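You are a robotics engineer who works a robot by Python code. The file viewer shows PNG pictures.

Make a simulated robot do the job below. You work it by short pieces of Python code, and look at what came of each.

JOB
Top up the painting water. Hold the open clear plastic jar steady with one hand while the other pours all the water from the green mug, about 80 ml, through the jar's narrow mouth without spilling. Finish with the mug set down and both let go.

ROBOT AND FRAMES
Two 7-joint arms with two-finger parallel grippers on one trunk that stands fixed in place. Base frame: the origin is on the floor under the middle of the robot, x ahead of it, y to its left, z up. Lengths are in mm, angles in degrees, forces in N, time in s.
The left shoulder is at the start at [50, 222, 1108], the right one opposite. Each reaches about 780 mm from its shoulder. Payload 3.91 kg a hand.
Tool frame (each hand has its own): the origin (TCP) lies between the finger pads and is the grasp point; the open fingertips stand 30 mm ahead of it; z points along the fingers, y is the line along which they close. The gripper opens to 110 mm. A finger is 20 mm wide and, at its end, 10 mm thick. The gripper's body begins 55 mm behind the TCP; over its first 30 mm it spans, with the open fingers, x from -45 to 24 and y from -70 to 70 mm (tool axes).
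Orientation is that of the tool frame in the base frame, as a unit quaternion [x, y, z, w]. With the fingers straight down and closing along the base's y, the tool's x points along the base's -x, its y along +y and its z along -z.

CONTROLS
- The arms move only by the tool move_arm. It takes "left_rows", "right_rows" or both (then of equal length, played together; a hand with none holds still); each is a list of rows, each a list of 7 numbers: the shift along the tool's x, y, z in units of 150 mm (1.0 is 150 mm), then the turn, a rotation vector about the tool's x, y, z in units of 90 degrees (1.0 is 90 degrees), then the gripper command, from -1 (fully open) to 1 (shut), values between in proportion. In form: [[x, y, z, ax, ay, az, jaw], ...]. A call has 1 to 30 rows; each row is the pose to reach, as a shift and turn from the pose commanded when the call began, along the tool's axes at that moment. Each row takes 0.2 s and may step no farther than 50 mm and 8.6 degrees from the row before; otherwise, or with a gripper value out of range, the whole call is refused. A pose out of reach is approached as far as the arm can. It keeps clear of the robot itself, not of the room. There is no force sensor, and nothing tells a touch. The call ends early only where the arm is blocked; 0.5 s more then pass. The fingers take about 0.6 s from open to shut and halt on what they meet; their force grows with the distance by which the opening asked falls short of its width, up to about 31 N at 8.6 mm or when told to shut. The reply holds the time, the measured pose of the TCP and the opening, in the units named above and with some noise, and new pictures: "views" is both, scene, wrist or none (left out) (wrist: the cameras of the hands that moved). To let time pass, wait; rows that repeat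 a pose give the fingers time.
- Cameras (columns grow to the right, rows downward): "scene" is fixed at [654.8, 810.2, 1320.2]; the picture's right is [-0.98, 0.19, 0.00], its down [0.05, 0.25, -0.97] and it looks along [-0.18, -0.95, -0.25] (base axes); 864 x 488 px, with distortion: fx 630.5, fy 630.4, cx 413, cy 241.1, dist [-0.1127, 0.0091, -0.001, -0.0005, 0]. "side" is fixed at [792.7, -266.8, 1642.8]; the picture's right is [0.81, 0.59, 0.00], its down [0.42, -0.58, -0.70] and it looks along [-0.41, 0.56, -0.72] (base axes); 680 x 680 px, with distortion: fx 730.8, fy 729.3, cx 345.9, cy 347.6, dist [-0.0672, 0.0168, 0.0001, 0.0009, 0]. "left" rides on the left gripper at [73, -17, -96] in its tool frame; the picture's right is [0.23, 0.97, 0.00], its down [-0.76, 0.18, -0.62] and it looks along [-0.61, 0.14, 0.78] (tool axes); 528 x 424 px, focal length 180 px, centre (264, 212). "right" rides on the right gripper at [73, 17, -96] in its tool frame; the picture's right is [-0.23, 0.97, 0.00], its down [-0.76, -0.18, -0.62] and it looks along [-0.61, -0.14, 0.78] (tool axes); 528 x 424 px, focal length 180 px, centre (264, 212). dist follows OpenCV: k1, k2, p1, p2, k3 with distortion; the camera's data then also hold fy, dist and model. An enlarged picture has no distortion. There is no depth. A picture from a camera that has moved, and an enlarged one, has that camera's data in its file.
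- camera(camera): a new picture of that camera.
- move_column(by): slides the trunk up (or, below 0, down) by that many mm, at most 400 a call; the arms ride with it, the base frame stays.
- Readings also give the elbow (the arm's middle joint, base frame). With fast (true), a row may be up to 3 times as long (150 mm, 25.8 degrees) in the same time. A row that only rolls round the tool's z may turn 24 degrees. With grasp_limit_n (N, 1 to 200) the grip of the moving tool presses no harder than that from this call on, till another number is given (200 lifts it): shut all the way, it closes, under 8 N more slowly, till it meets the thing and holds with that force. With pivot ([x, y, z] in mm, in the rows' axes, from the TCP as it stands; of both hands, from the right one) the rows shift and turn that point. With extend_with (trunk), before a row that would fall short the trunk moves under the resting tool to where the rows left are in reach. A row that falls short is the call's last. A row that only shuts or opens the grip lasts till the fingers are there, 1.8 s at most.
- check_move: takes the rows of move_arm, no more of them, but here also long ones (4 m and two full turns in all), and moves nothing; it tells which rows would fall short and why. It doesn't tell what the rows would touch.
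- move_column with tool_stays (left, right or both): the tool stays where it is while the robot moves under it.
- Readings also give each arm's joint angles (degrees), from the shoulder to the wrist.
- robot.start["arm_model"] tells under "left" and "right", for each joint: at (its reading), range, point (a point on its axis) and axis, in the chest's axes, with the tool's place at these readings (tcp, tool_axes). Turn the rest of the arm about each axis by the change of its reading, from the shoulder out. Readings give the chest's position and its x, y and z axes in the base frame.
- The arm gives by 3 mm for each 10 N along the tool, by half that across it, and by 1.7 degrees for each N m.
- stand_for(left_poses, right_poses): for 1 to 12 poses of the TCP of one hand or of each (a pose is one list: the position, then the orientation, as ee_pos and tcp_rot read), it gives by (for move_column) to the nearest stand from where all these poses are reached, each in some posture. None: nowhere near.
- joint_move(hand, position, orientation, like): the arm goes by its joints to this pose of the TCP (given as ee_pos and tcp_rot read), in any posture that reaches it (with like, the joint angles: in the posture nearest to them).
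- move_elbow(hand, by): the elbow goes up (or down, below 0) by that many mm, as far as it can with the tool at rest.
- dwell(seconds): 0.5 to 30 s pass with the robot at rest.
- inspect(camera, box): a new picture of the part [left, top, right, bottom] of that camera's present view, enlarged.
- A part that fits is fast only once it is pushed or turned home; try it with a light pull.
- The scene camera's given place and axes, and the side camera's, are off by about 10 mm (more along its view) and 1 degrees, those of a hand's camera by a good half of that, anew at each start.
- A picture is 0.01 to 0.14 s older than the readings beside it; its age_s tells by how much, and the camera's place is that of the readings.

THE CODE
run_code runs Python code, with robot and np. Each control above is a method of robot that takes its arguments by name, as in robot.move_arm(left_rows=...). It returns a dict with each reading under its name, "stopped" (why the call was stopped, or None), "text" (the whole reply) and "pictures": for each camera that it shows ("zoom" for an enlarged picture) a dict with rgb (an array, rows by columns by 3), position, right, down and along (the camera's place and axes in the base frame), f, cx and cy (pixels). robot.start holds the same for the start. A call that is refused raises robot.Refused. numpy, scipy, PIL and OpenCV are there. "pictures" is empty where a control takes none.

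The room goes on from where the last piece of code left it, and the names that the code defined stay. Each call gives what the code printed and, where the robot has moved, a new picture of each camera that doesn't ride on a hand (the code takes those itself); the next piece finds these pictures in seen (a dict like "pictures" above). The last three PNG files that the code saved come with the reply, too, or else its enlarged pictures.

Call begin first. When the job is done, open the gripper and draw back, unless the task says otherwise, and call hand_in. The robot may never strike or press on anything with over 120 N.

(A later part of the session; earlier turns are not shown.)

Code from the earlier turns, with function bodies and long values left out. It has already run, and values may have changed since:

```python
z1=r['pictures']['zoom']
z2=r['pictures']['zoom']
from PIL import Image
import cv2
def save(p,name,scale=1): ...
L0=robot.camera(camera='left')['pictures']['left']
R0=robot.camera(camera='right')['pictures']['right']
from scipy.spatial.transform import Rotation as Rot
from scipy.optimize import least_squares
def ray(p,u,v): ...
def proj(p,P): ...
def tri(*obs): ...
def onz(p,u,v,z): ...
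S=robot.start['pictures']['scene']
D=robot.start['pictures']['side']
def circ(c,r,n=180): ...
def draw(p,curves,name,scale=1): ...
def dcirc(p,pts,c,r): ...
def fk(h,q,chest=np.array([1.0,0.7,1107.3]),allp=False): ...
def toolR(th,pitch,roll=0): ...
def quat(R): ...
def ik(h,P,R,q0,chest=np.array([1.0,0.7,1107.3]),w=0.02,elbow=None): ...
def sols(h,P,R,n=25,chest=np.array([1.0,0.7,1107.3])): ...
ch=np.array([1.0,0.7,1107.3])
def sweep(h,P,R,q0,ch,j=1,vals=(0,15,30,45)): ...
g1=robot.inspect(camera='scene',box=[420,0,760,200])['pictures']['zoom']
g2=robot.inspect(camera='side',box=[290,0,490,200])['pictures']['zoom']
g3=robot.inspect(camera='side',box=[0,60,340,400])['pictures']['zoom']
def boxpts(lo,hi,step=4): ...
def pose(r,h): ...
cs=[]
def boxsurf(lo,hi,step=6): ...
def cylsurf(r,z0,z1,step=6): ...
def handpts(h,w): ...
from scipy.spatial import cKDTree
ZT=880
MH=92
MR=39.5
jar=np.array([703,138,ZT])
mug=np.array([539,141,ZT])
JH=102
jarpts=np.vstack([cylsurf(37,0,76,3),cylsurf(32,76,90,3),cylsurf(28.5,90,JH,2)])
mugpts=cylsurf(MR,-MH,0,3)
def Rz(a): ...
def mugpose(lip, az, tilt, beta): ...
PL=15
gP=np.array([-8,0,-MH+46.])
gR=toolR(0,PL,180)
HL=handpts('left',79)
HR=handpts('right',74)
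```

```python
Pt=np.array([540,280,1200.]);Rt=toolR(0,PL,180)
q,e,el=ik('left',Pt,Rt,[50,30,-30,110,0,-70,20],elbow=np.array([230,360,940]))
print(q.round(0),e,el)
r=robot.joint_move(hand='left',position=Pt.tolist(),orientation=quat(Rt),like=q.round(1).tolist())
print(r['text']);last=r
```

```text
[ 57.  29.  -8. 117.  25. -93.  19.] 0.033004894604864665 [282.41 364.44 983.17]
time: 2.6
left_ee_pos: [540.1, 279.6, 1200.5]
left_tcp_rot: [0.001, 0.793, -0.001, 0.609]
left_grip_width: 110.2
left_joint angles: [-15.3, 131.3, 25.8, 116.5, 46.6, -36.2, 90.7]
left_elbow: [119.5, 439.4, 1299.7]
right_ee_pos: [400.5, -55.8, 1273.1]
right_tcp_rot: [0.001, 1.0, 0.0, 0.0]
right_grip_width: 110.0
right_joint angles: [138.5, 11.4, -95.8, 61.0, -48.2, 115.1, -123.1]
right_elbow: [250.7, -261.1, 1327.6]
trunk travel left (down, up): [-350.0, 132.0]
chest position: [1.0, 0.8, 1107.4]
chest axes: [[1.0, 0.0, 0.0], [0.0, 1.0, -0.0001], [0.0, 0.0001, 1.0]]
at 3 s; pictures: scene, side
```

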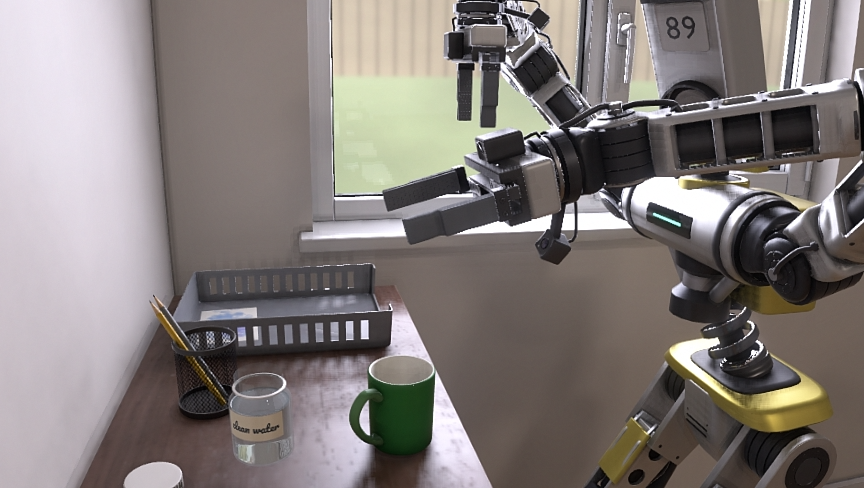

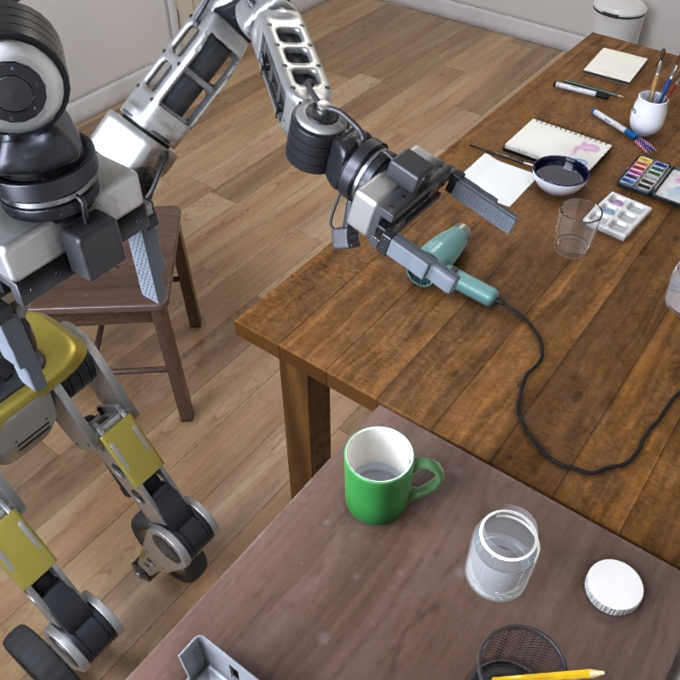

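```python
def rowof(P0,R0,P,R,jaw):
    return list(R0.T@(P-P0)/150)+list(Rot.from_matrix(R0.T@R).as_rotvec()/(np.pi/2))+[jaw]
P0,R0_=pose(last,'left')
c=robot.check_move(left_rows=[rowof(P0,R0_,np.array([460,141,1000.]),Rt,-1),rowof(P0,R0_,np.array([531,141,926.]),Rt,-1)])
print(c['text'])
Pt=np.array([510,400,1200.])
q,e,el=ik('left',Pt,Rt,[30,60,-30,110,0,-70,40],elbow=np.array([150,480,1000]))
print(q.round(0),e,el)
r=robot.joint_move(hand='left',position=Pt.tolist(),orientation=quat(Rt),like=q.round(1).tolist())
print(r['text']);last=r
```

```text
left hand would fall short: row 2 (row 2: joint 1, 2 at its end (1 is at the shoulder); short by 68.0 mm and 0.0 degrees; another posture of the arm reaches the last pose; with extend_with the robot looks for a place from which the rows are in reach)
[ 46.  61.  -0. 113.  53. -74.  21.] 0.015463243979257475 [ 169.55  482.83 1021.42]
time: 3.9
left_ee_pos: [509.7, 399.9, 1200.0]
left_tcp_rot: [0.0, 0.793, 0.0, 0.609]
left_grip_width: 110.2
left_joint angles: [8.0, 121.0, -1.0, 112.8, 61.3, -21.3, 63.3]
left_elbow: [48.8, 479.1, 1262.5]
right_ee_pos: [400.4, -56.0, 1273.2]
right_tcp_rot: [0.001, 1.0, 0.001, -0.001]
right_grip_width: 110.0
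right_joint angles: [138.5, 11.4, -95.8, 60.9, -48.2, 115.2, -123.1]
right_elbow: [250.7, -261.1, 1327.6]
trunk travel left (down, up): [-350.0, 132.0]
chest position: [0.9, 0.7, 1107.3]
chest axes: [[1.0, 0.0, 0.0001], [0.0, 1.0, 0.0], [-0.0001, 0.0, 1.0]]
at 4 s; pictures: scene, side
```

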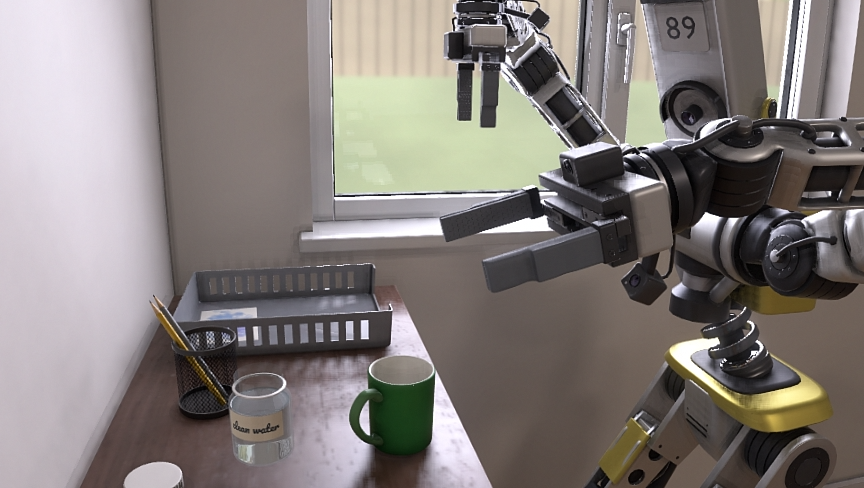

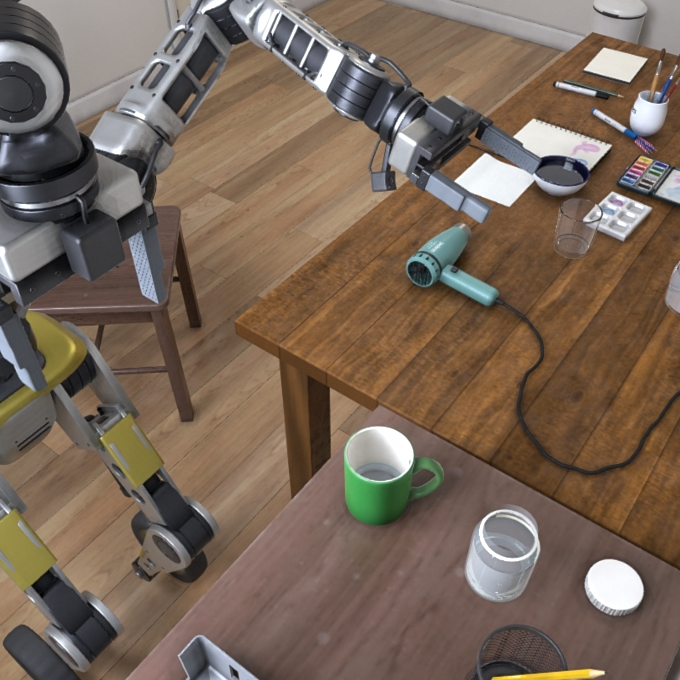

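```python
r=robot.move_elbow(hand='left',by=-280)
print(r['text']);last=r
```

```text
time: 6.3
left_ee_pos: [510.2, 399.7, 1199.9]
left_tcp_rot: [-0.001, 0.793, 0.002, 0.609]
left_grip_width: 110.2
left_joint angles: [-43.9, 95.7, 70.3, 112.6, 63.1, -47.8, 39.5]
left_elbow: [86.9, 513.5, 1137.0]
left hand out of reach, approached as far as the arm can: row 1
right_ee_pos: [400.8, -55.9, 1272.9]
right_tcp_rot: [0.001, 1.0, 0.0, -0.001]
right_grip_width: 110.0
right_joint angles: [138.6, 11.1, -95.8, 60.1, -48.2, 115.6, -123.5]
right_elbow: [248.0, -261.2, 1327.6]
trunk travel left (down, up): [-350.0, 132.0]
chest position: [-0.2, -1.3, 1105.2]
chest axes: [[1.0, 0.0, -0.0003], [0.0, 1.0, -0.0001], [0.0003, 0.0001, 1.0]]
at 6 s; pictures: scene, side
```

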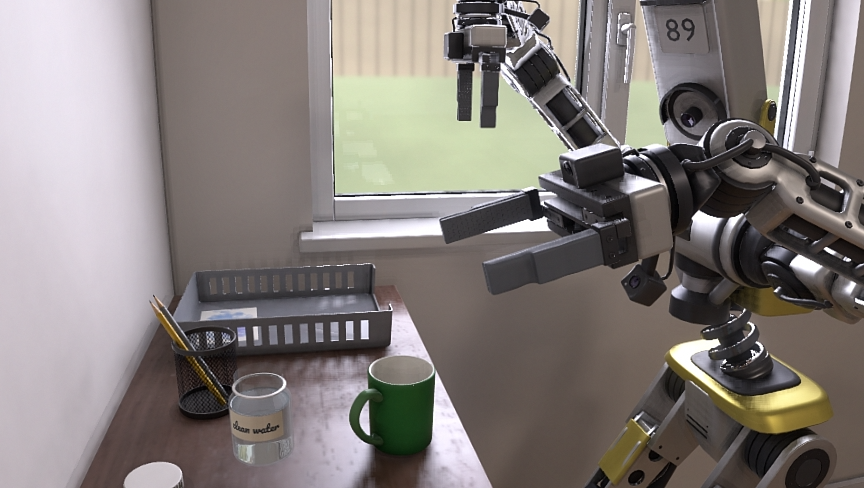

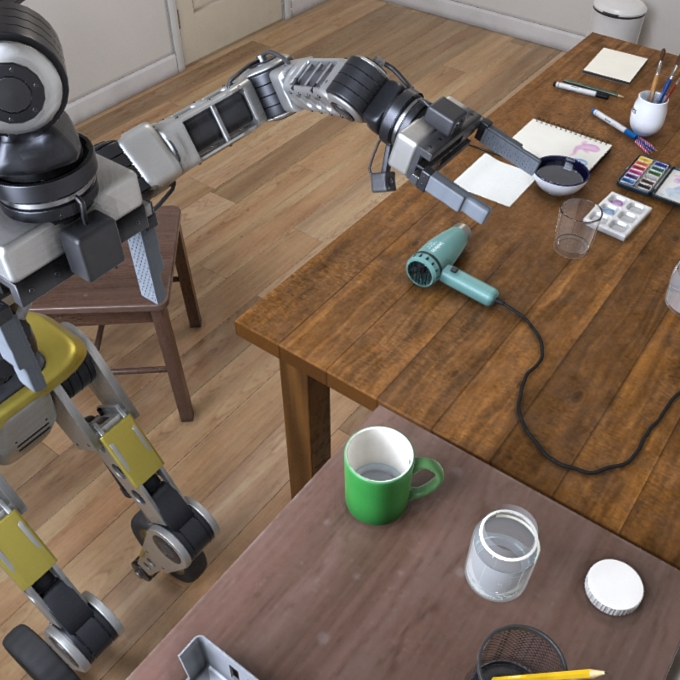

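```python
Pt=np.array([490,400,1150.])
q,e,el=ik('left',Pt,Rt,[20,60,-10,115,50,-65,30],elbow=np.array([100,480,960]))
print(q.round(0),e,el)
r=robot.joint_move(hand='left',position=Pt.tolist(),orientation=quat(Rt),like=q.round(1).tolist())
print(r['text']);last=r
```

```text
[ 25.  61.  13. 121.  51. -69.  22.] 0.017602660992301067 [129.75 484.27 986.97]
time: 9.8
left_ee_pos: [489.1, 400.9, 1150.0]
left_tcp_rot: [0.0, 0.794, 0.001, 0.609]
left_grip_width: 110.2
left_joint angles: [35.6, 96.0, -18.8, 120.4, 55.3, -39.5, 48.4]
left_elbow: [51.4, 520.0, 1133.1]
right_ee_pos: [400.8, -55.9, 1273.2]
right_tcp_rot: [0.001, 1.0, 0.001, -0.001]
right_grip_width: 110.0
right_joint angles: [138.7, 10.9, -95.8, 59.8, -48.2, 115.8, -123.5]
right_elbow: [248.0, -259.9, 1327.0]
trunk travel left (down, up): [-350.0, 132.0]
chest position: [-0.1, -0.6, 1104.7]
chest axes: [[1.0, 0.0, -0.0003], [0.0, 1.0, -0.0002], [0.0003, 0.0002, 1.0]]
at 10 s; pictures: scene, side
```

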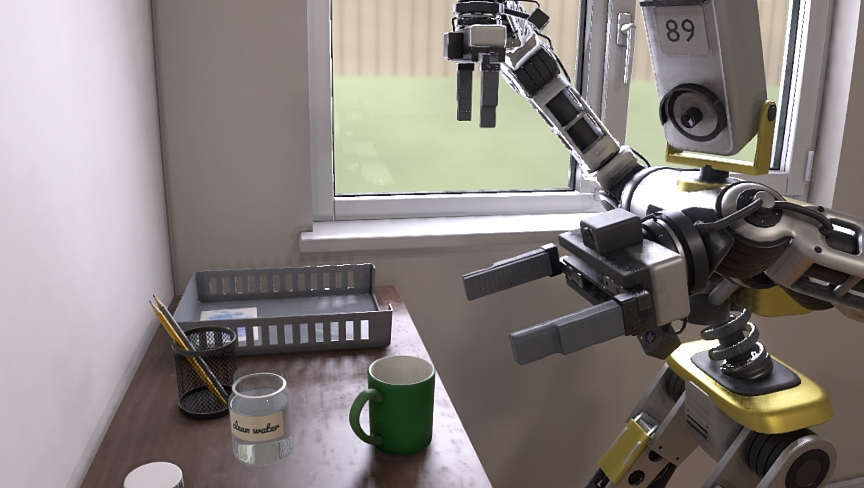

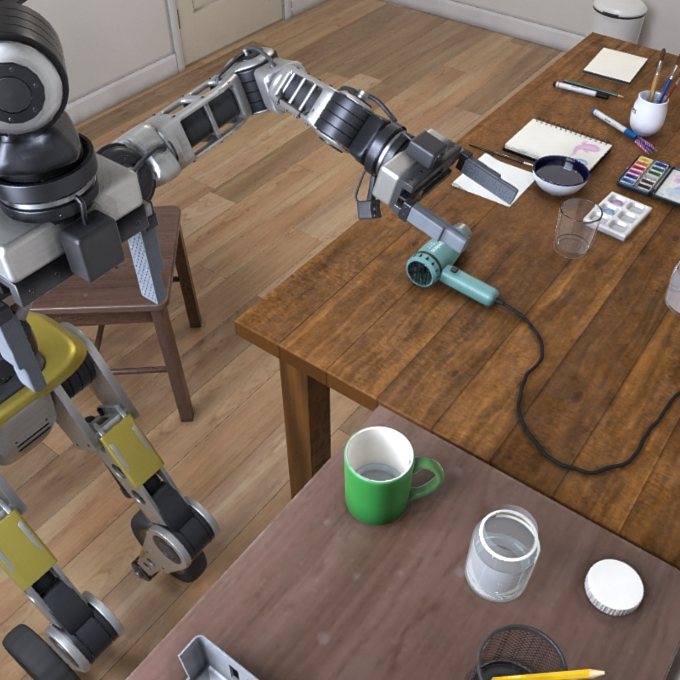

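```python
r=robot.move_elbow(hand='left',by=-130)
print(r['text']);last=r
```

```text
time: 13.7
left_ee_pos: [491.0, 400.1, 1149.6]
left_tcp_rot: [0.0, 0.794, 0.001, 0.609]
left_grip_width: 110.2
left_joint angles: [137.8, 91.6, -116.3, 120.1, 56.5, -45.5, 42.4]
left_elbow: [62.1, 523.2, 1099.2]
left hand out of reach, approached as far as the arm can: row 1
right_ee_pos: [400.2, -56.4, 1271.6]
right_tcp_rot: [0.001, 1.0, 0.001, -0.001]
right_grip_width: 110.0
right_joint angles: [139.7, 10.4, -97.3, 58.6, -47.1, 115.8, -124.6]
right_elbow: [244.3, -254.5, 1325.7]
trunk travel left (down, up): [-340.0, 143.0]
chest position: [-0.3, -0.5, 1097.7]
chest axes: [[1.0, 0.0, 0.0003], [0.0, 1.0, 0.0005], [-0.0003, -0.0005, 1.0]]
at 14 s; pictures: scene, side
```

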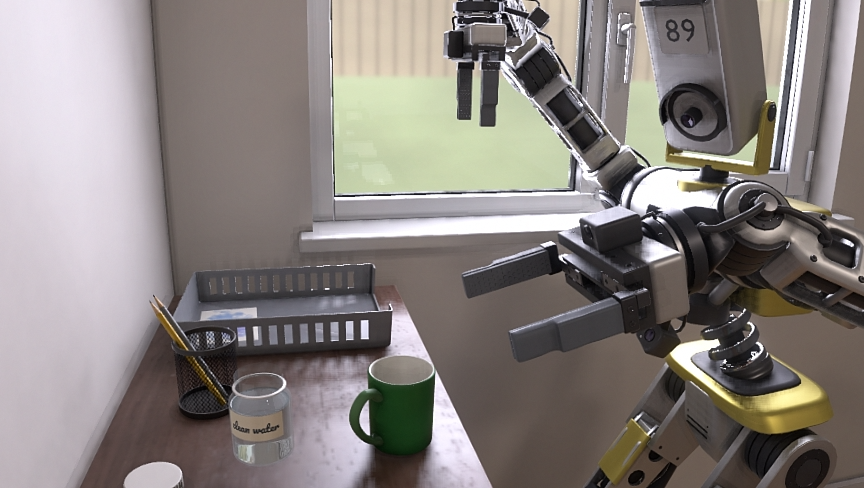

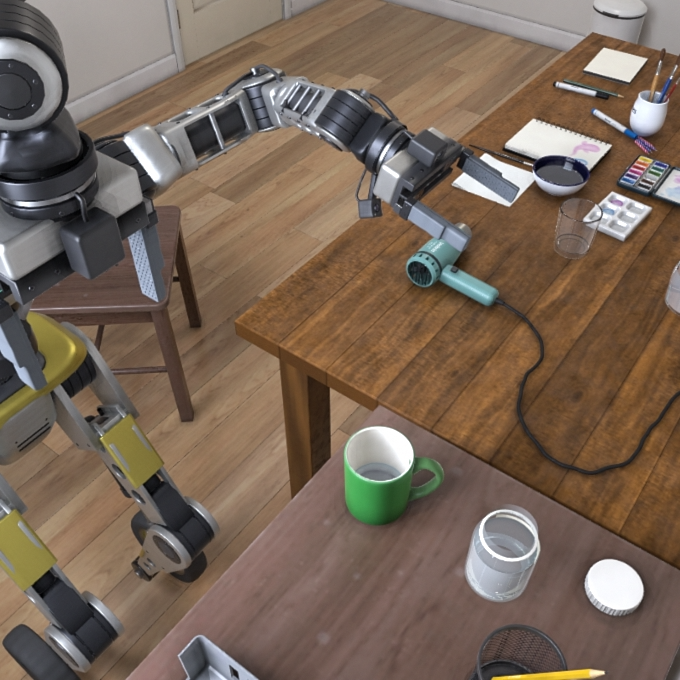

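```python
from scipy.spatial.transform import Slerp
cmd={'left':(Pt.copy(),Rt.copy()),'right':pose(robot.start,'right')}
jaw={'left':-1,'right':-1}
def brief(r):
    for h in('left','right'):
        print(h,r[h+'_ee_pos'],r[h+'_tcp_rot'],'w',r[h+'_grip_width'],'q',r[h+'_joint angles'],'el',r[h+'_elbow'])
    print('t',r['time'],'chest',r['chest position'],'stopped',r['stopped'],[l for l in r['text'].split('\n') if 'reach' in l or 'block' in l or 'short' in l])
def play(h,poses,j=None,**kw):
    global last
    if j is not None: jaw[h]=j
    P0,R0=cmd[h]
    rows=[[float(x) for x in rowof(P0,R0,P,R,jaw[h])] for P,R in poses]
    r=robot.move_arm(**{h+'_rows':rows},**kw);last=r
    cmd[h]=(np.array(poses[-1][0],float),poses[-1][1])
    Pm,Rm=pose(r,h);e=np.linalg.norm(Pm-cmd[h][0]);ea=np.degrees(Rot.from_matrix(Rm@cmd[h][1].T).magnitude())
    if e>3 or ea>1.5 or r['stopped']: print('!! off by',round(e,1),round(ea,1),r['stopped'],r['text'])
    return r
def line(h,P,R=None,step=20,astep=5,ease=True):
    P0,R0=cmd[h];P=np.array(P,float);R=R0 if R is None else R
    d=np.linalg.norm(P-P0);a=np.degrees(Rot.from_matrix(R@R0.T).magnitude())
    n=max(1,int(np.ceil(max(d/step,a/astep)*(1.5 if ease else 1))));n=min(n,30)
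    s=np.arange(1,n+1)/n
    if ease: s=s*s*(3-2*s)
    sl=Slerp([0,1],Rot.from_matrix([R0,R]))
    return [(P0+(P-P0)*t,sl(t).as_matrix()) for t in s]
def go(h,P,R=None,step=20,astep=5,**kw): return play(h,line(h,P,R,step,astep),**kw)
r=go('left',[520,240,1110],step=30);brief(r)
r=robot.move_elbow(hand='left',by=-120);last=r;brief(r)
```

```text
left [520.7, 240.2, 1108.9] [-0.001, 0.793, 0.001, 0.609] w 110.2 q [125.7, 63.1, -116.6, 127.7, 30.4, -60.3, 86.8] el [178.2, 479.3, 1177.5]
right [399.7, -56.9, 1272.8] [0.001, 1.0, 0.0, 0.0] w 110.0 q [141.4, 9.5, -100.1, 57.1, -45.0, 115.6, -126.3] el [238.6, -250.2, 1322.1]
t 15.8 chest [-0.1, 0.1, 1095.9] stopped None []
left [520.5, 240.6, 1109.0] [-0.001, 0.794, 0.001, 0.608] w 110.2 q [71.2, 61.5, -55.6, 128.0, 27.6, -72.3, 63.4] el [201.1, 479.0, 1061.9]
right [399.8, -56.7, 1272.8] [0.001, 1.0, 0.0, 0.0] w 110.0 q [141.3, 10.2, -100.5, 58.9, -44.7, 114.4, -125.8] el [240.2, -256.7, 1331.5]
t 17.6 chest [1.3, -0.6, 1100.7] stopped None []
at 18 s; pictures: scene, side
```

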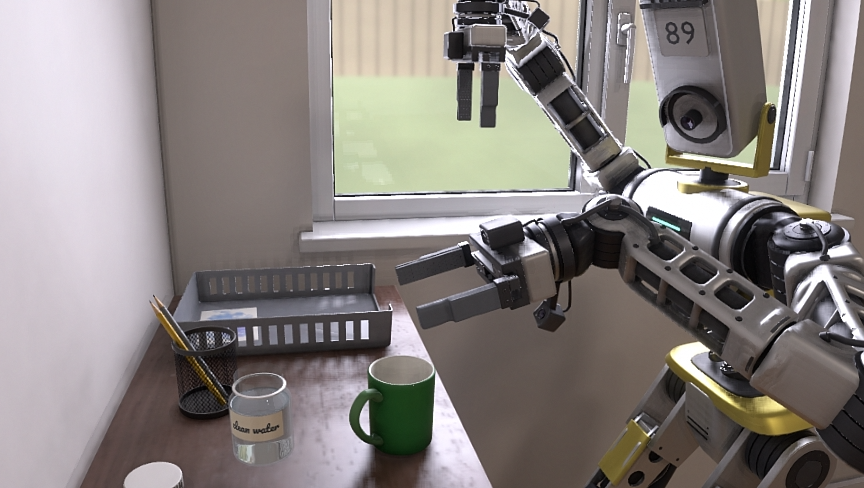

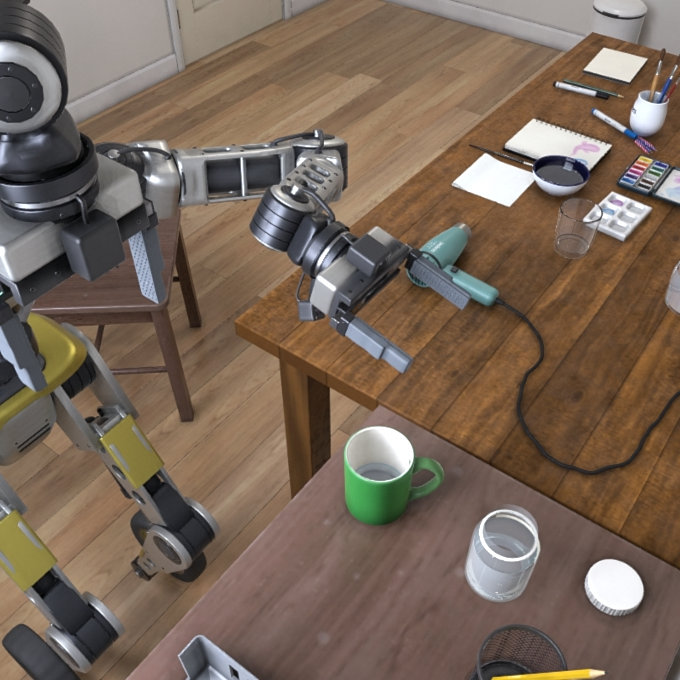

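```python
TH=46;RRt=toolR(TH,10)
Pt=np.array([580,-20,1190.])
for q,el in sols('right',Pt,RRt,15): print(q.round(0),el.round(0))
q,e,el=ik('right',Pt,RRt,[80,10,-50,70,-60,30,-60],elbow=np.array([320,-300,1050]))
print('like',q.round(0),e,el)
r=robot.joint_move(hand='right',position=Pt.tolist(),orientation=quat(RRt),like=q.round(1).tolist());last=r
cmd['right']=(Pt.copy(),RRt.copy());brief(r)
```

```text
[  75.   27.  -46.   96.   60.  -49. -165.] [ 317. -345. 1052.]
[ 118.   37. -106.   96.   64.  -13. -131.] [ 274. -384. 1221.]
[ -54.  146.   62.   96.   48.   -7. -109.] [ 263. -373. 1252.]
[ 131.   32. -124.   96.   16.   -5.  -72.] [ 257. -364. 1270.]
[  61.    5.  -18.   96. -134.   70.   -4.] [ 320. -243.  981.]
[  70.   21.  -37.   96. -124.   56.    9.] [ 320. -319. 1024.]
[  79.   30.  -53.   96. -118.   45.   18.] [ 313. -358. 1070.]
[  86.   34.  -62.   96. -115.   39.   22.] [ 308. -373. 1099.]
[  94.   37.  -74.   96. -113.   32.   28.] [ 300. -384. 1131.]
[ 103.   38.  -85.   96. -112.   25.   33.] [ 292. -388. 1163.]
[ 111.   38.  -97.   96. -113.   19.   41.] [ 282. -388. 1195.]
[ -59.  144.   70.   96. -119.   11.   54.] [ 271. -381. 1231.]
[ -54.  146.   63.   96. -131.    7.   71.] [ 263. -373. 1251.]
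like [  71.   23.  -38.   96. -123.   55.   10.] 0.027284106998124395 [ 319.85 -324.06 1028.95]
left [520.2, 240.4, 1109.1] [-0.001, 0.793, 0.001, 0.609] w 110.2 q [71.9, 61.4, -55.6, 127.9, 28.1, -72.6, 63.2] el [201.1, 476.6, 1061.1]
right [580.0, -20.0, 1190.3] [0.705, 0.301, 0.59, -0.253] w 110.0 q [116.5, 36.7, -102.4, 95.1, -108.9, 15.9, 40.9] el [276.4, -381.3, 1207.6]
t 21.6 chest [-0.2, 0.3, 1098.1] stopped None []
at 22 s; pictures: scene, side
```

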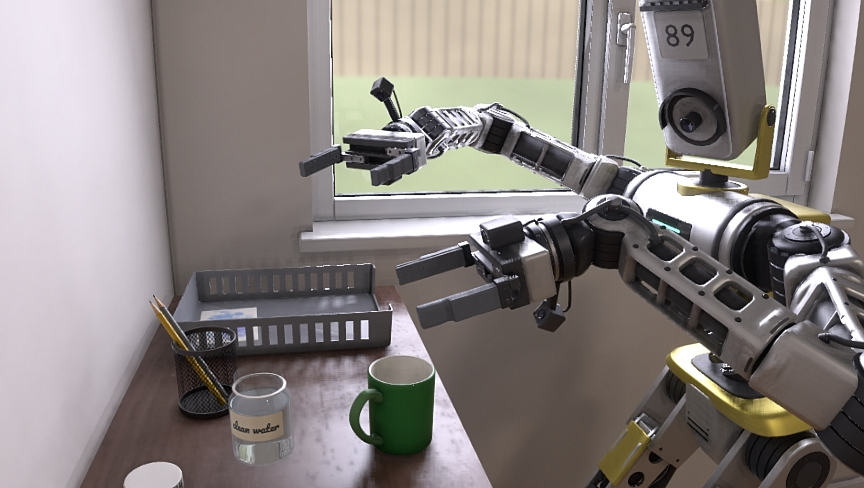

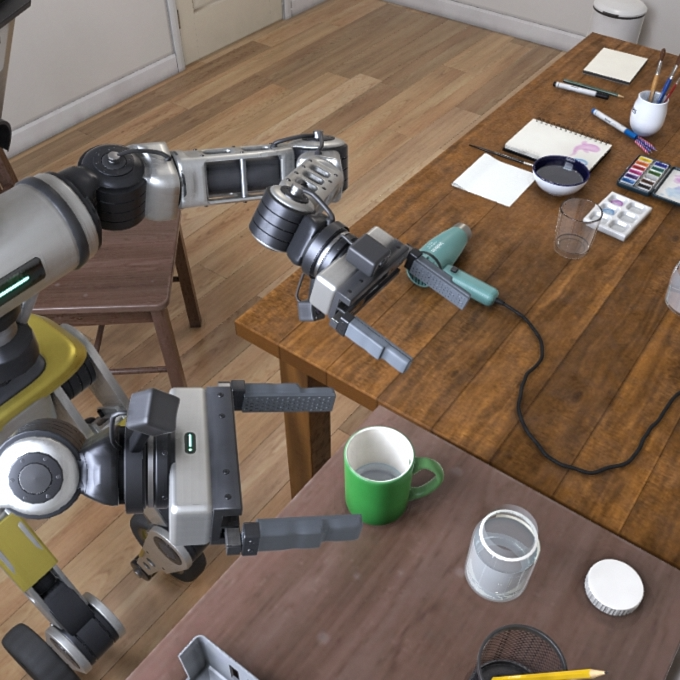

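```python
def zoomat(cam,base,P,half=30):
    u,v=proj(base,P)[0];H,W=base['rgb'].shape[:2]
    hw=half*W/H
    b=[int(u-hw),int(v-half),int(u+hw),int(v+half)]
    b=[max(b[0],0),max(b[1],0),min(b[2],W),min(b[3],H)]
    return robot.inspect(camera=cam,box=b)['pictures']['zoom']
def crop(p,P,half,scale=1):
    u,v=proj(p,P)[0];u0=int(round(u-half));v0=int(round(v-half))
    M=np.array([[scale,0,-u0*scale+(scale-1)/2],[0,scale,-v0*scale+(scale-1)/2]],float)
    q=dict(p);q['rgb']=cv2.warpAffine(np.asarray(p['rgb']).astype(np.uint8),M,(int(2*half*scale),)*2,flags=cv2.INTER_CUBIC)
    q['f']=p['f']*scale;q['cx']=p['cx']*scale+M[0,2];q['cy']=p['cy']*scale+M[1,2]
    if 'fy' in p:q['fy']=p['fy']*scale
    return q
tiles={}
def tipshots(tag,hands):
    ims=[]
    for cam,base in(('scene',S),('side',D)):
        row=[]
        for h in hands:
            P,R=pose(last,h);w=last[h+'_grip_width']
            for s in(1,-1):
                T=P+R@[0,s*(w/2+5),30]
                z=zoomat(cam,base,T,45 if cam=='scene' else 57)
                c=crop(z,T,150);tiles[(tag,cam,h,s)]=(c,P,R,w)
                im=c['rgb'].copy()
                for i,(a,b) in enumerate(((10,0),(-10,0),(-10,10),(10,10))):
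                    u,v=proj(c,P+R@[a,s*(w/2+b),30])[0]
                    cv2.circle(im,(int(round(u)),int(round(v))),2,(255,0,0),-1);cv2.putText(im,str(i),(int(u)+3,int(v)-3),0,0.4,(255,255,0))
                row.append(im)
        ims.append(np.hstack(row))
    Image.fromarray(np.vstack(ims)).save('a.png')
tipshots('A',['left','right'])
L1=robot.camera(camera='left')['pictures']['left'];R1=robot.camera(camera='right')['pictures']['right']
pose1={h:pose(last,h) for h in('left','right')}
save(L1,'l.png',2);save(R1,'r.png',2)
```

```text
at 22 s; pictures: a.png, l.png, r.png
```

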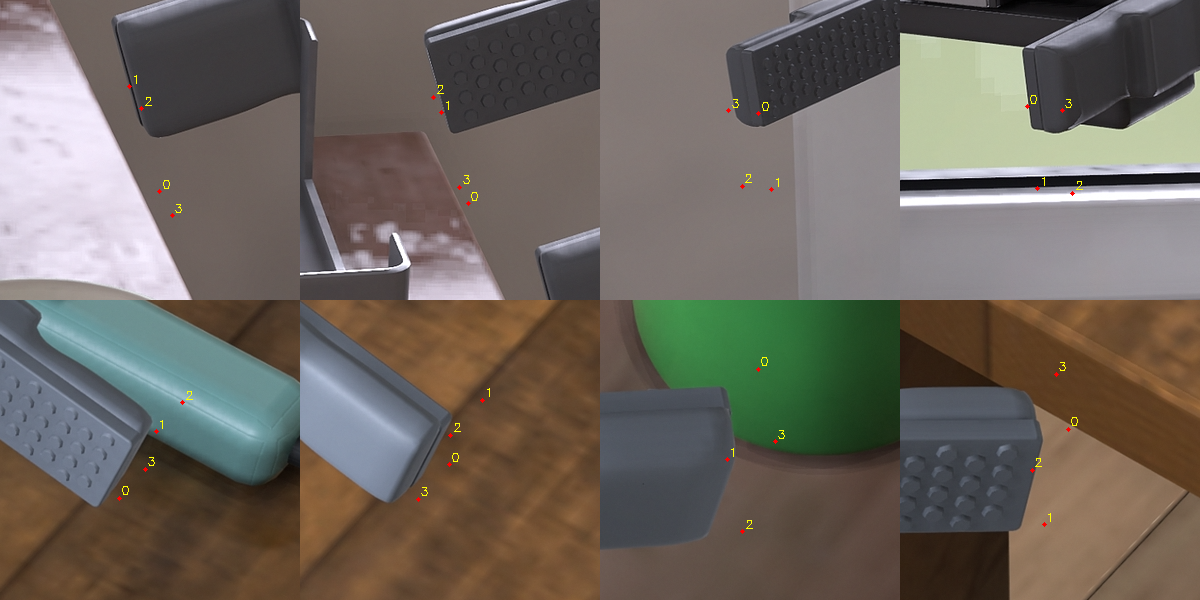

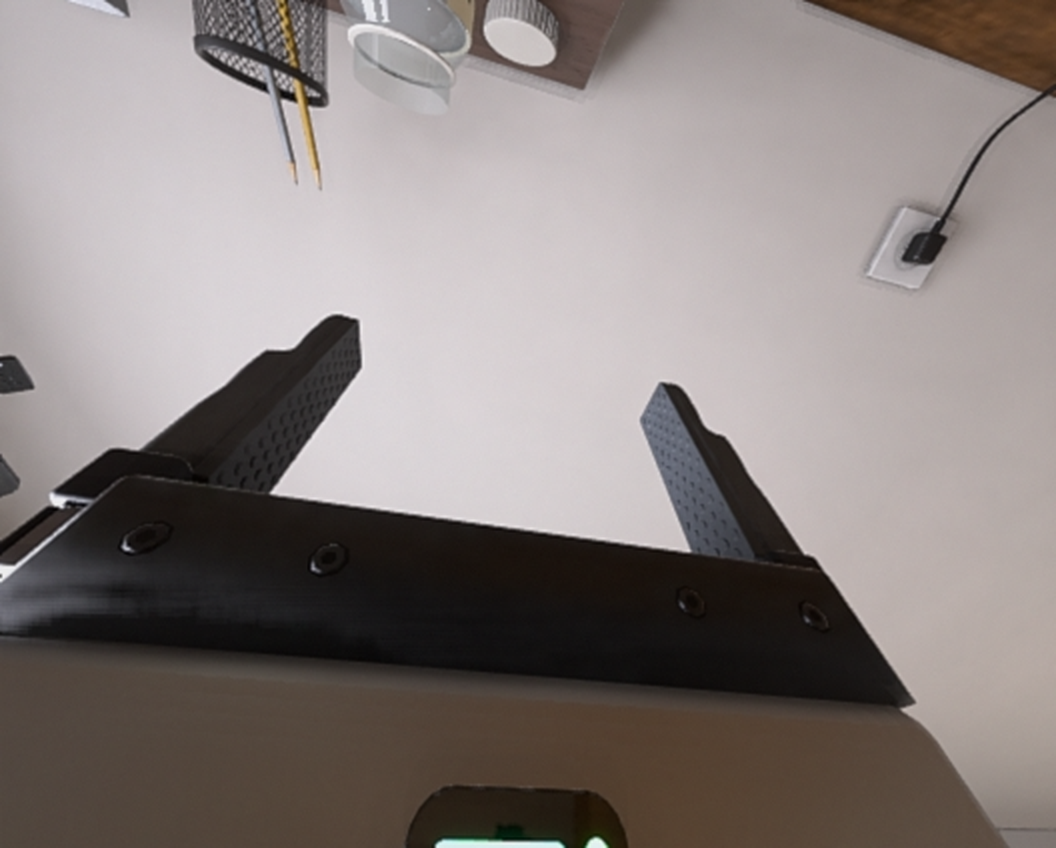

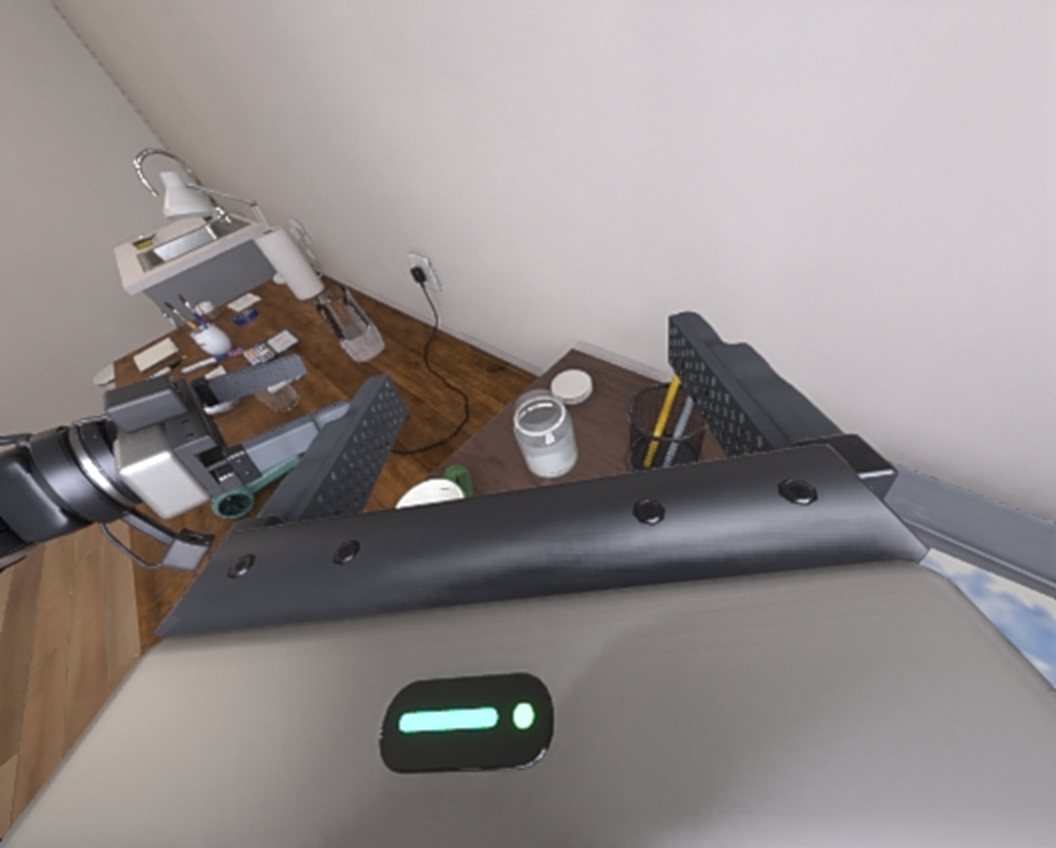

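```python
known=[]  # (cam,pic,uv,worldpoint,sigma_px)
def tipw(P,R,w,s,x): return P+R@[x,s*w/2,30]
for key,lst in {('A','scene','left',1):[(-10,112,23),(10,141,126)],('A','scene','left',-1):[(-10,124,43),(10,151,134)],
  ('A','scene','right',1):[(10,144,49),(-10,158,127)],('A','scene','right',-1):[(10,122,47),(-10,132,130)],
  ('A','side','left',1):[(-10,135,140),(10,96,208)],('A','side','left',-1):[(-10,152,112)],
  ('A','side','right',1):[(10,127,87)],('A','side','right',-1):[(10,143,138),(-10,120,231)]}.items():
    c,P,R,w=tiles[key]
    for x,u,v in lst: known.append((key[1],c,(u,v),tipw(P,R,w,key[3],x),3))
for cam,p,h,s,x,u,v in[('scene',g1,'left',-1,-10,437,533),('scene',g1,'left',-1,10,503,534),('scene',g1,'right',-1,-10,142,395),('scene',g1,'right',-1,10,180,395),
  ('side',g2,'left',1,10,517,543),('side',g2,'left',1,-10,580,564),('side',g3,'right',1,10,380,612),('side',g3,'right',1,-10,420,635)]:
    P,R=pose(robot.start,h);known.append((cam,p,(u/1.3,v/1.3),tipw(P,R,110,s,x),2))
for h,p,lst in(('left',L1,[(-1,10,358,320),(-1,-10,361,369),(1,10,662,382),(1,-10,640,420)]),('right',R1,[(-1,10,386,374),(-1,-10,408,412),(1,10,669,316),(1,-10,668,362)])):
    P,R=pose1[h]
    for s,x,u,v in lst: known.append((h,p,(u/2,v/2),tipw(P,R,110,s,x),1))
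feat={'mug':[('scene',z1,(651,118),1.5),('side',z2,(144,129.5),1.5),('left',L0,(163,158),1.5),('right',R0,(367.5,157),1.5)],
 'ring':[('scene',z1,(227,167),1.5),('side',z2,(453,324),1.5),('left',L1,(201,28),1.5),('right',R1,(269.5,208),1)],
 'lid':[('scene',S,(153,475),1),('side',D,(614,585),1),('left',L0,(201,229),1),('left',L1,(259.5,20.5),1),('right',R1,(286,192),1)],
 'c1':[('side',D,(380,404),1),('left',L0,(233,123),1),('right',R0,(409,98),1)],
 'c2':[('left',L0,(220.5,244.5),1),('left',L1,(292.5,45.5),1),('right',R1,(286.5,174.5),1)],
 'c3':[('scene',S,(395,285),1),('right',R0,(146.5,162.5),1)],
 'hd':[('left',L0,(134,79),1),('right',R0,(290.5,108.5),1)]}
CAMS=['scene','side','left','right'];cal={c:np.zeros(6) for c in CAMS}
def fix(cam,p,x=None):
    x=cal[cam] if x is None else x
    B=np.c_[p['right'],p['down'],p['along']];q=dict(p)
    q['position']=np.array(p['position'])+B@x[:3]
    B2=B@Rot.from_rotvec(np.radians(x[3:])).as_matrix()
    q['right'],q['down'],q['along']=B2.T;return q
def BA(verbose=True):
    names=list(feat);X0=np.array([tri(*[(fix(c,p),*uv) for c,p,uv,s in feat[n]])[0] for n in names])
    def f(x,show=False):
        cx={c:x[6*i:6*i+6] for i,c in enumerate(CAMS)};X=x[24:].reshape(-1,3);e=[]
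        for c,p,uv,P,s in known:
            d=proj(fix(c,p,cx[c]),P)[0]-uv;e+=list(d/s)
            if show and np.linalg.norm(d/s)>2: print('known',c,uv,d)
        for n,P in zip(names,X):
            for c,p,uv,s in feat[n]:
                d=proj(fix(c,p,cx[c]),P)[0]-uv;e+=list(d/s)
                if show and np.linalg.norm(d/s)>2: print(n,c,uv,d)
        for c in CAMS: e+=list(cx[c]/(np.array([10,10,15,1,1,1.]) if c in('scene','side') else np.array([4,4,4,.6,.6,.6])))
        return np.array(e)
    s=least_squares(f,np.r_[np.concatenate([cal[c] for c in CAMS]),X0.ravel()],loss='soft_l1')
    for i,c in enumerate(CAMS): cal[c]=s.x[6*i:6*i+6];print(c,cal[c])
    print('rms',np.sqrt(np.mean(f(s.x,verbose)**2)))
    F=dict(zip(names,s.x[24:].reshape(-1,3)))
    for n in F: print(n,F[n])
    return F
F=BA()
```

```text
scene [ 1.76  3.77 -1.9  -0.74  0.08 -0.45]
side [ 0.79 -3.37 -2.05 -0.17  0.21 -0.49]
left [ 6.56 -3.54 10.75 -0.15 -0.35 -0.1 ]
right [ 1.04  1.99  2.91  0.14  0.11 -0.12]
known scene (144, 49) [5.9  1.23]
known side (152, 112) [ 7.65 -1.92]
known side (127, 87) [-0.22 -7.  ]
known scene (336.15384615384613, 410.0) [3.4  2.13]
mug right (367.5, 157) [-1.25  3.2 ]
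c2 right (286.5, 174.5) [-0.98 -2.  ]
rms 0.8348628440850153
mug [539.06 150.14 974.37]
ring [704.65 149.57 967.81]
lid [819.89 207.15 897.19]
c1 [456.62 276.87 879.76]
c2 [903.12 278.87 882.82]
c3 [ 456.17 -410.96  881.28]
hd [431.7   13.61 791.84]
at 22 s; pictures: none, as the robot has not moved
```

```python
r=go('left',[462,150,1010],step=25);brief(r)
L2=robot.camera(camera='left')['pictures']['left'];save(L2,'l0.png',2)
r=go('left',[462,150,940],step=20);brief(r)
tipshots('B',['left'])
L3=robot.camera(camera='left')['pictures']['left'];save(L3,'l.png',2)
```

```text
left [461.2, 151.9, 1009.0] [-0.001, 0.793, 0.001, 0.609] w 110.2 q [59.3, 47.6, -68.9, 139.0, 0.1, -89.6, 76.0] el [238.2, 429.7, 995.6]
right [580.3, -20.1, 1190.2] [0.706, 0.3, 0.59, -0.251] w 110.0 q [116.2, 36.7, -102.3, 95.2, -109.5, 16.0, 41.2] el [277.5, -385.8, 1205.7]
t 23.7 chest [0.3, -0.1, 1099.9] stopped None []
left [463.8, 150.1, 941.1] [-0.001, 0.793, 0.001, 0.609] w 110.2 q [51.0, 48.2, -75.9, 134.4, -13.3, -83.4, 82.0] el [218.7, 432.5, 969.9]
right [580.3, -20.1, 1190.4] [0.706, 0.3, 0.591, -0.25] w 110.0 q [116.3, 36.7, -102.3, 95.1, -109.3, 16.0, 41.1] el [275.4, -383.2, 1207.1]
t 26.1 chest [0.3, -0.1, 1099.4] stopped None []
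at 28 s; pictures: scene, side, l0.png, a.png, l.png
```

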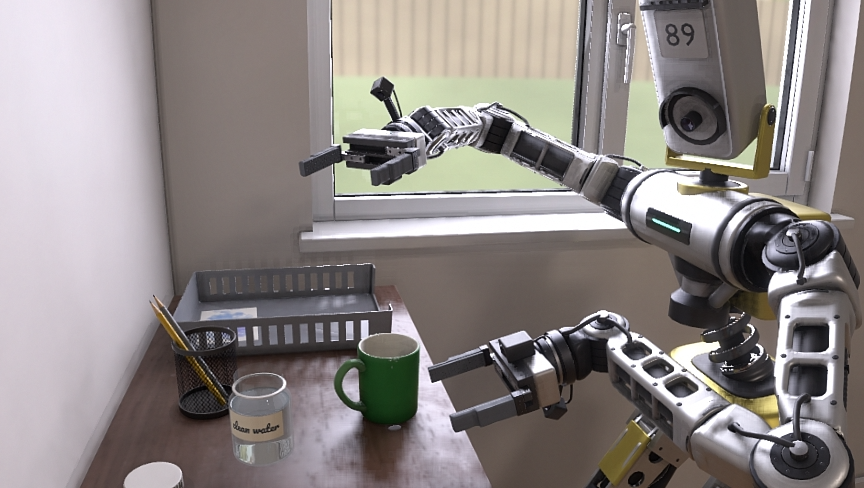

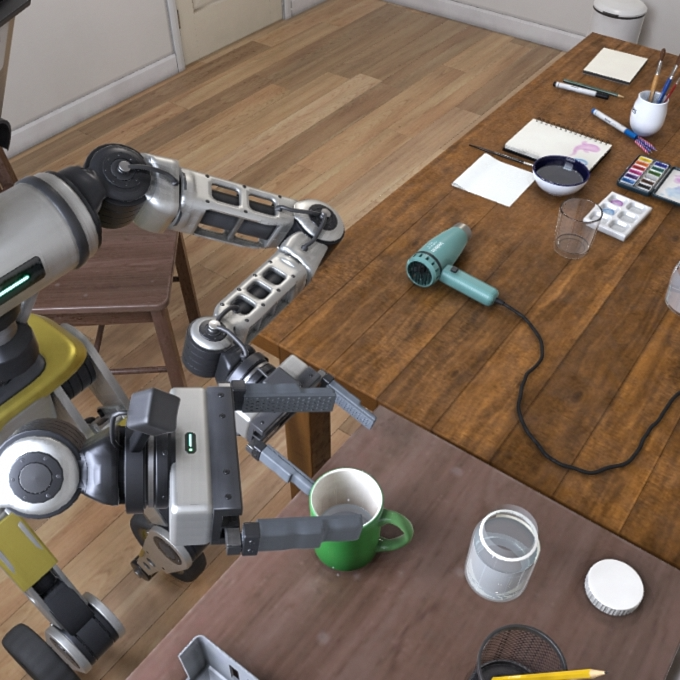

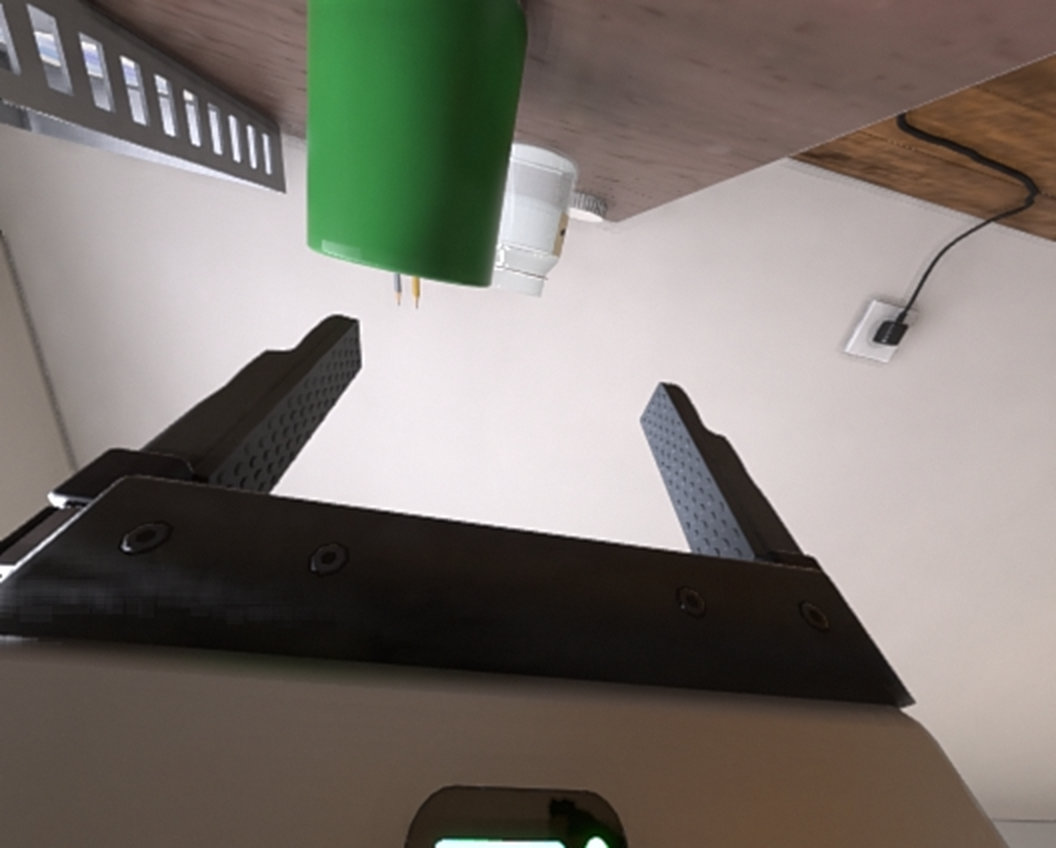

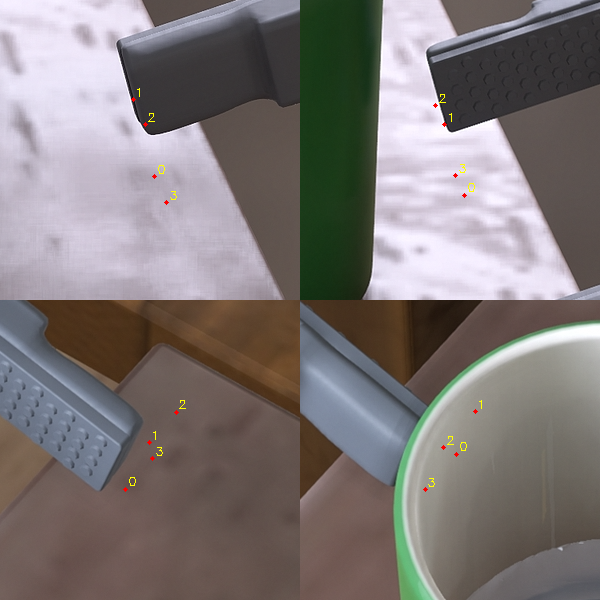

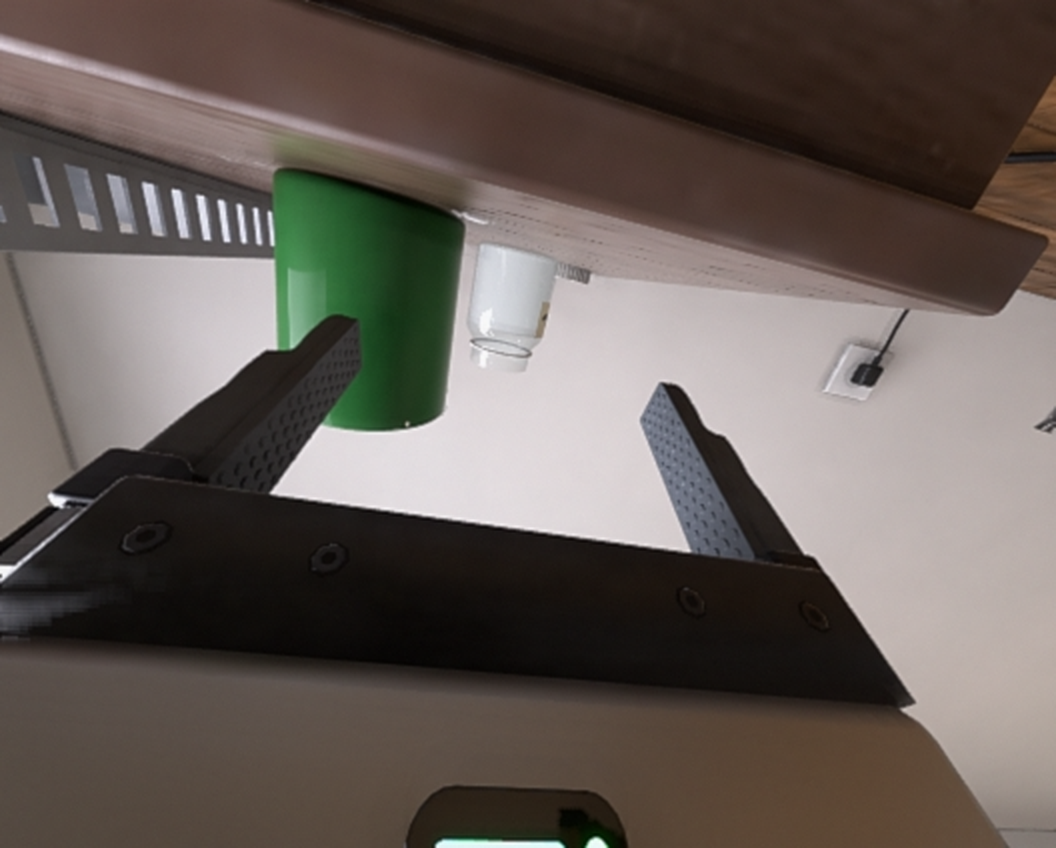

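```python
cs=[circ((539,150,974.4),39.5,60),circ((539,150,880),39.5,60),circ((704.6,149.6,967.8),31.5,40),circ((704.6,149.6,880),37,40)]
draw(fix('left',L2),cs,'a.png',1.6)
m1=robot.inspect(camera='scene',box=[290,320,520,450])['pictures']['zoom']
m2=robot.inspect(camera='side',box=[270,400,470,600])['pictures']['zoom']
draw(fix('scene',m1),cs,'b.png');draw(fix('side',m2),cs,'c.png')
print(r['text'])
```

```text
time: 26.1
left_ee_pos: [463.8, 150.1, 941.1]
left_tcp_rot: [-0.001, 0.793, 0.001, 0.609]
left_grip_width: 110.2
left_joint angles: [51.0, 48.2, -75.9, 134.4, -13.3, -83.4, 82.0]
left_elbow: [218.7, 432.5, 969.9]
right_ee_pos: [580.3, -20.1, 1190.4]
right_tcp_rot: [0.706, 0.3, 0.591, -0.25]
right_grip_width: 110.0
right_joint angles: [116.3, 36.7, -102.3, 95.1, -109.3, 16.0, 41.1]
right_elbow: [275.4, -383.2, 1207.1]
left joints allow a turn about the tool's z of: [310.0, -150.0]
trunk travel left (down, up): [-340.0, 143.0]
chest position: [0.3, -0.1, 1099.4]
chest axes: [[1.0, 0.0, 0.0], [0.0, 1.0, 0.0], [0.0, 0.0, 1.0]]
at 29 s; pictures: a.png, b.png, c.png
```

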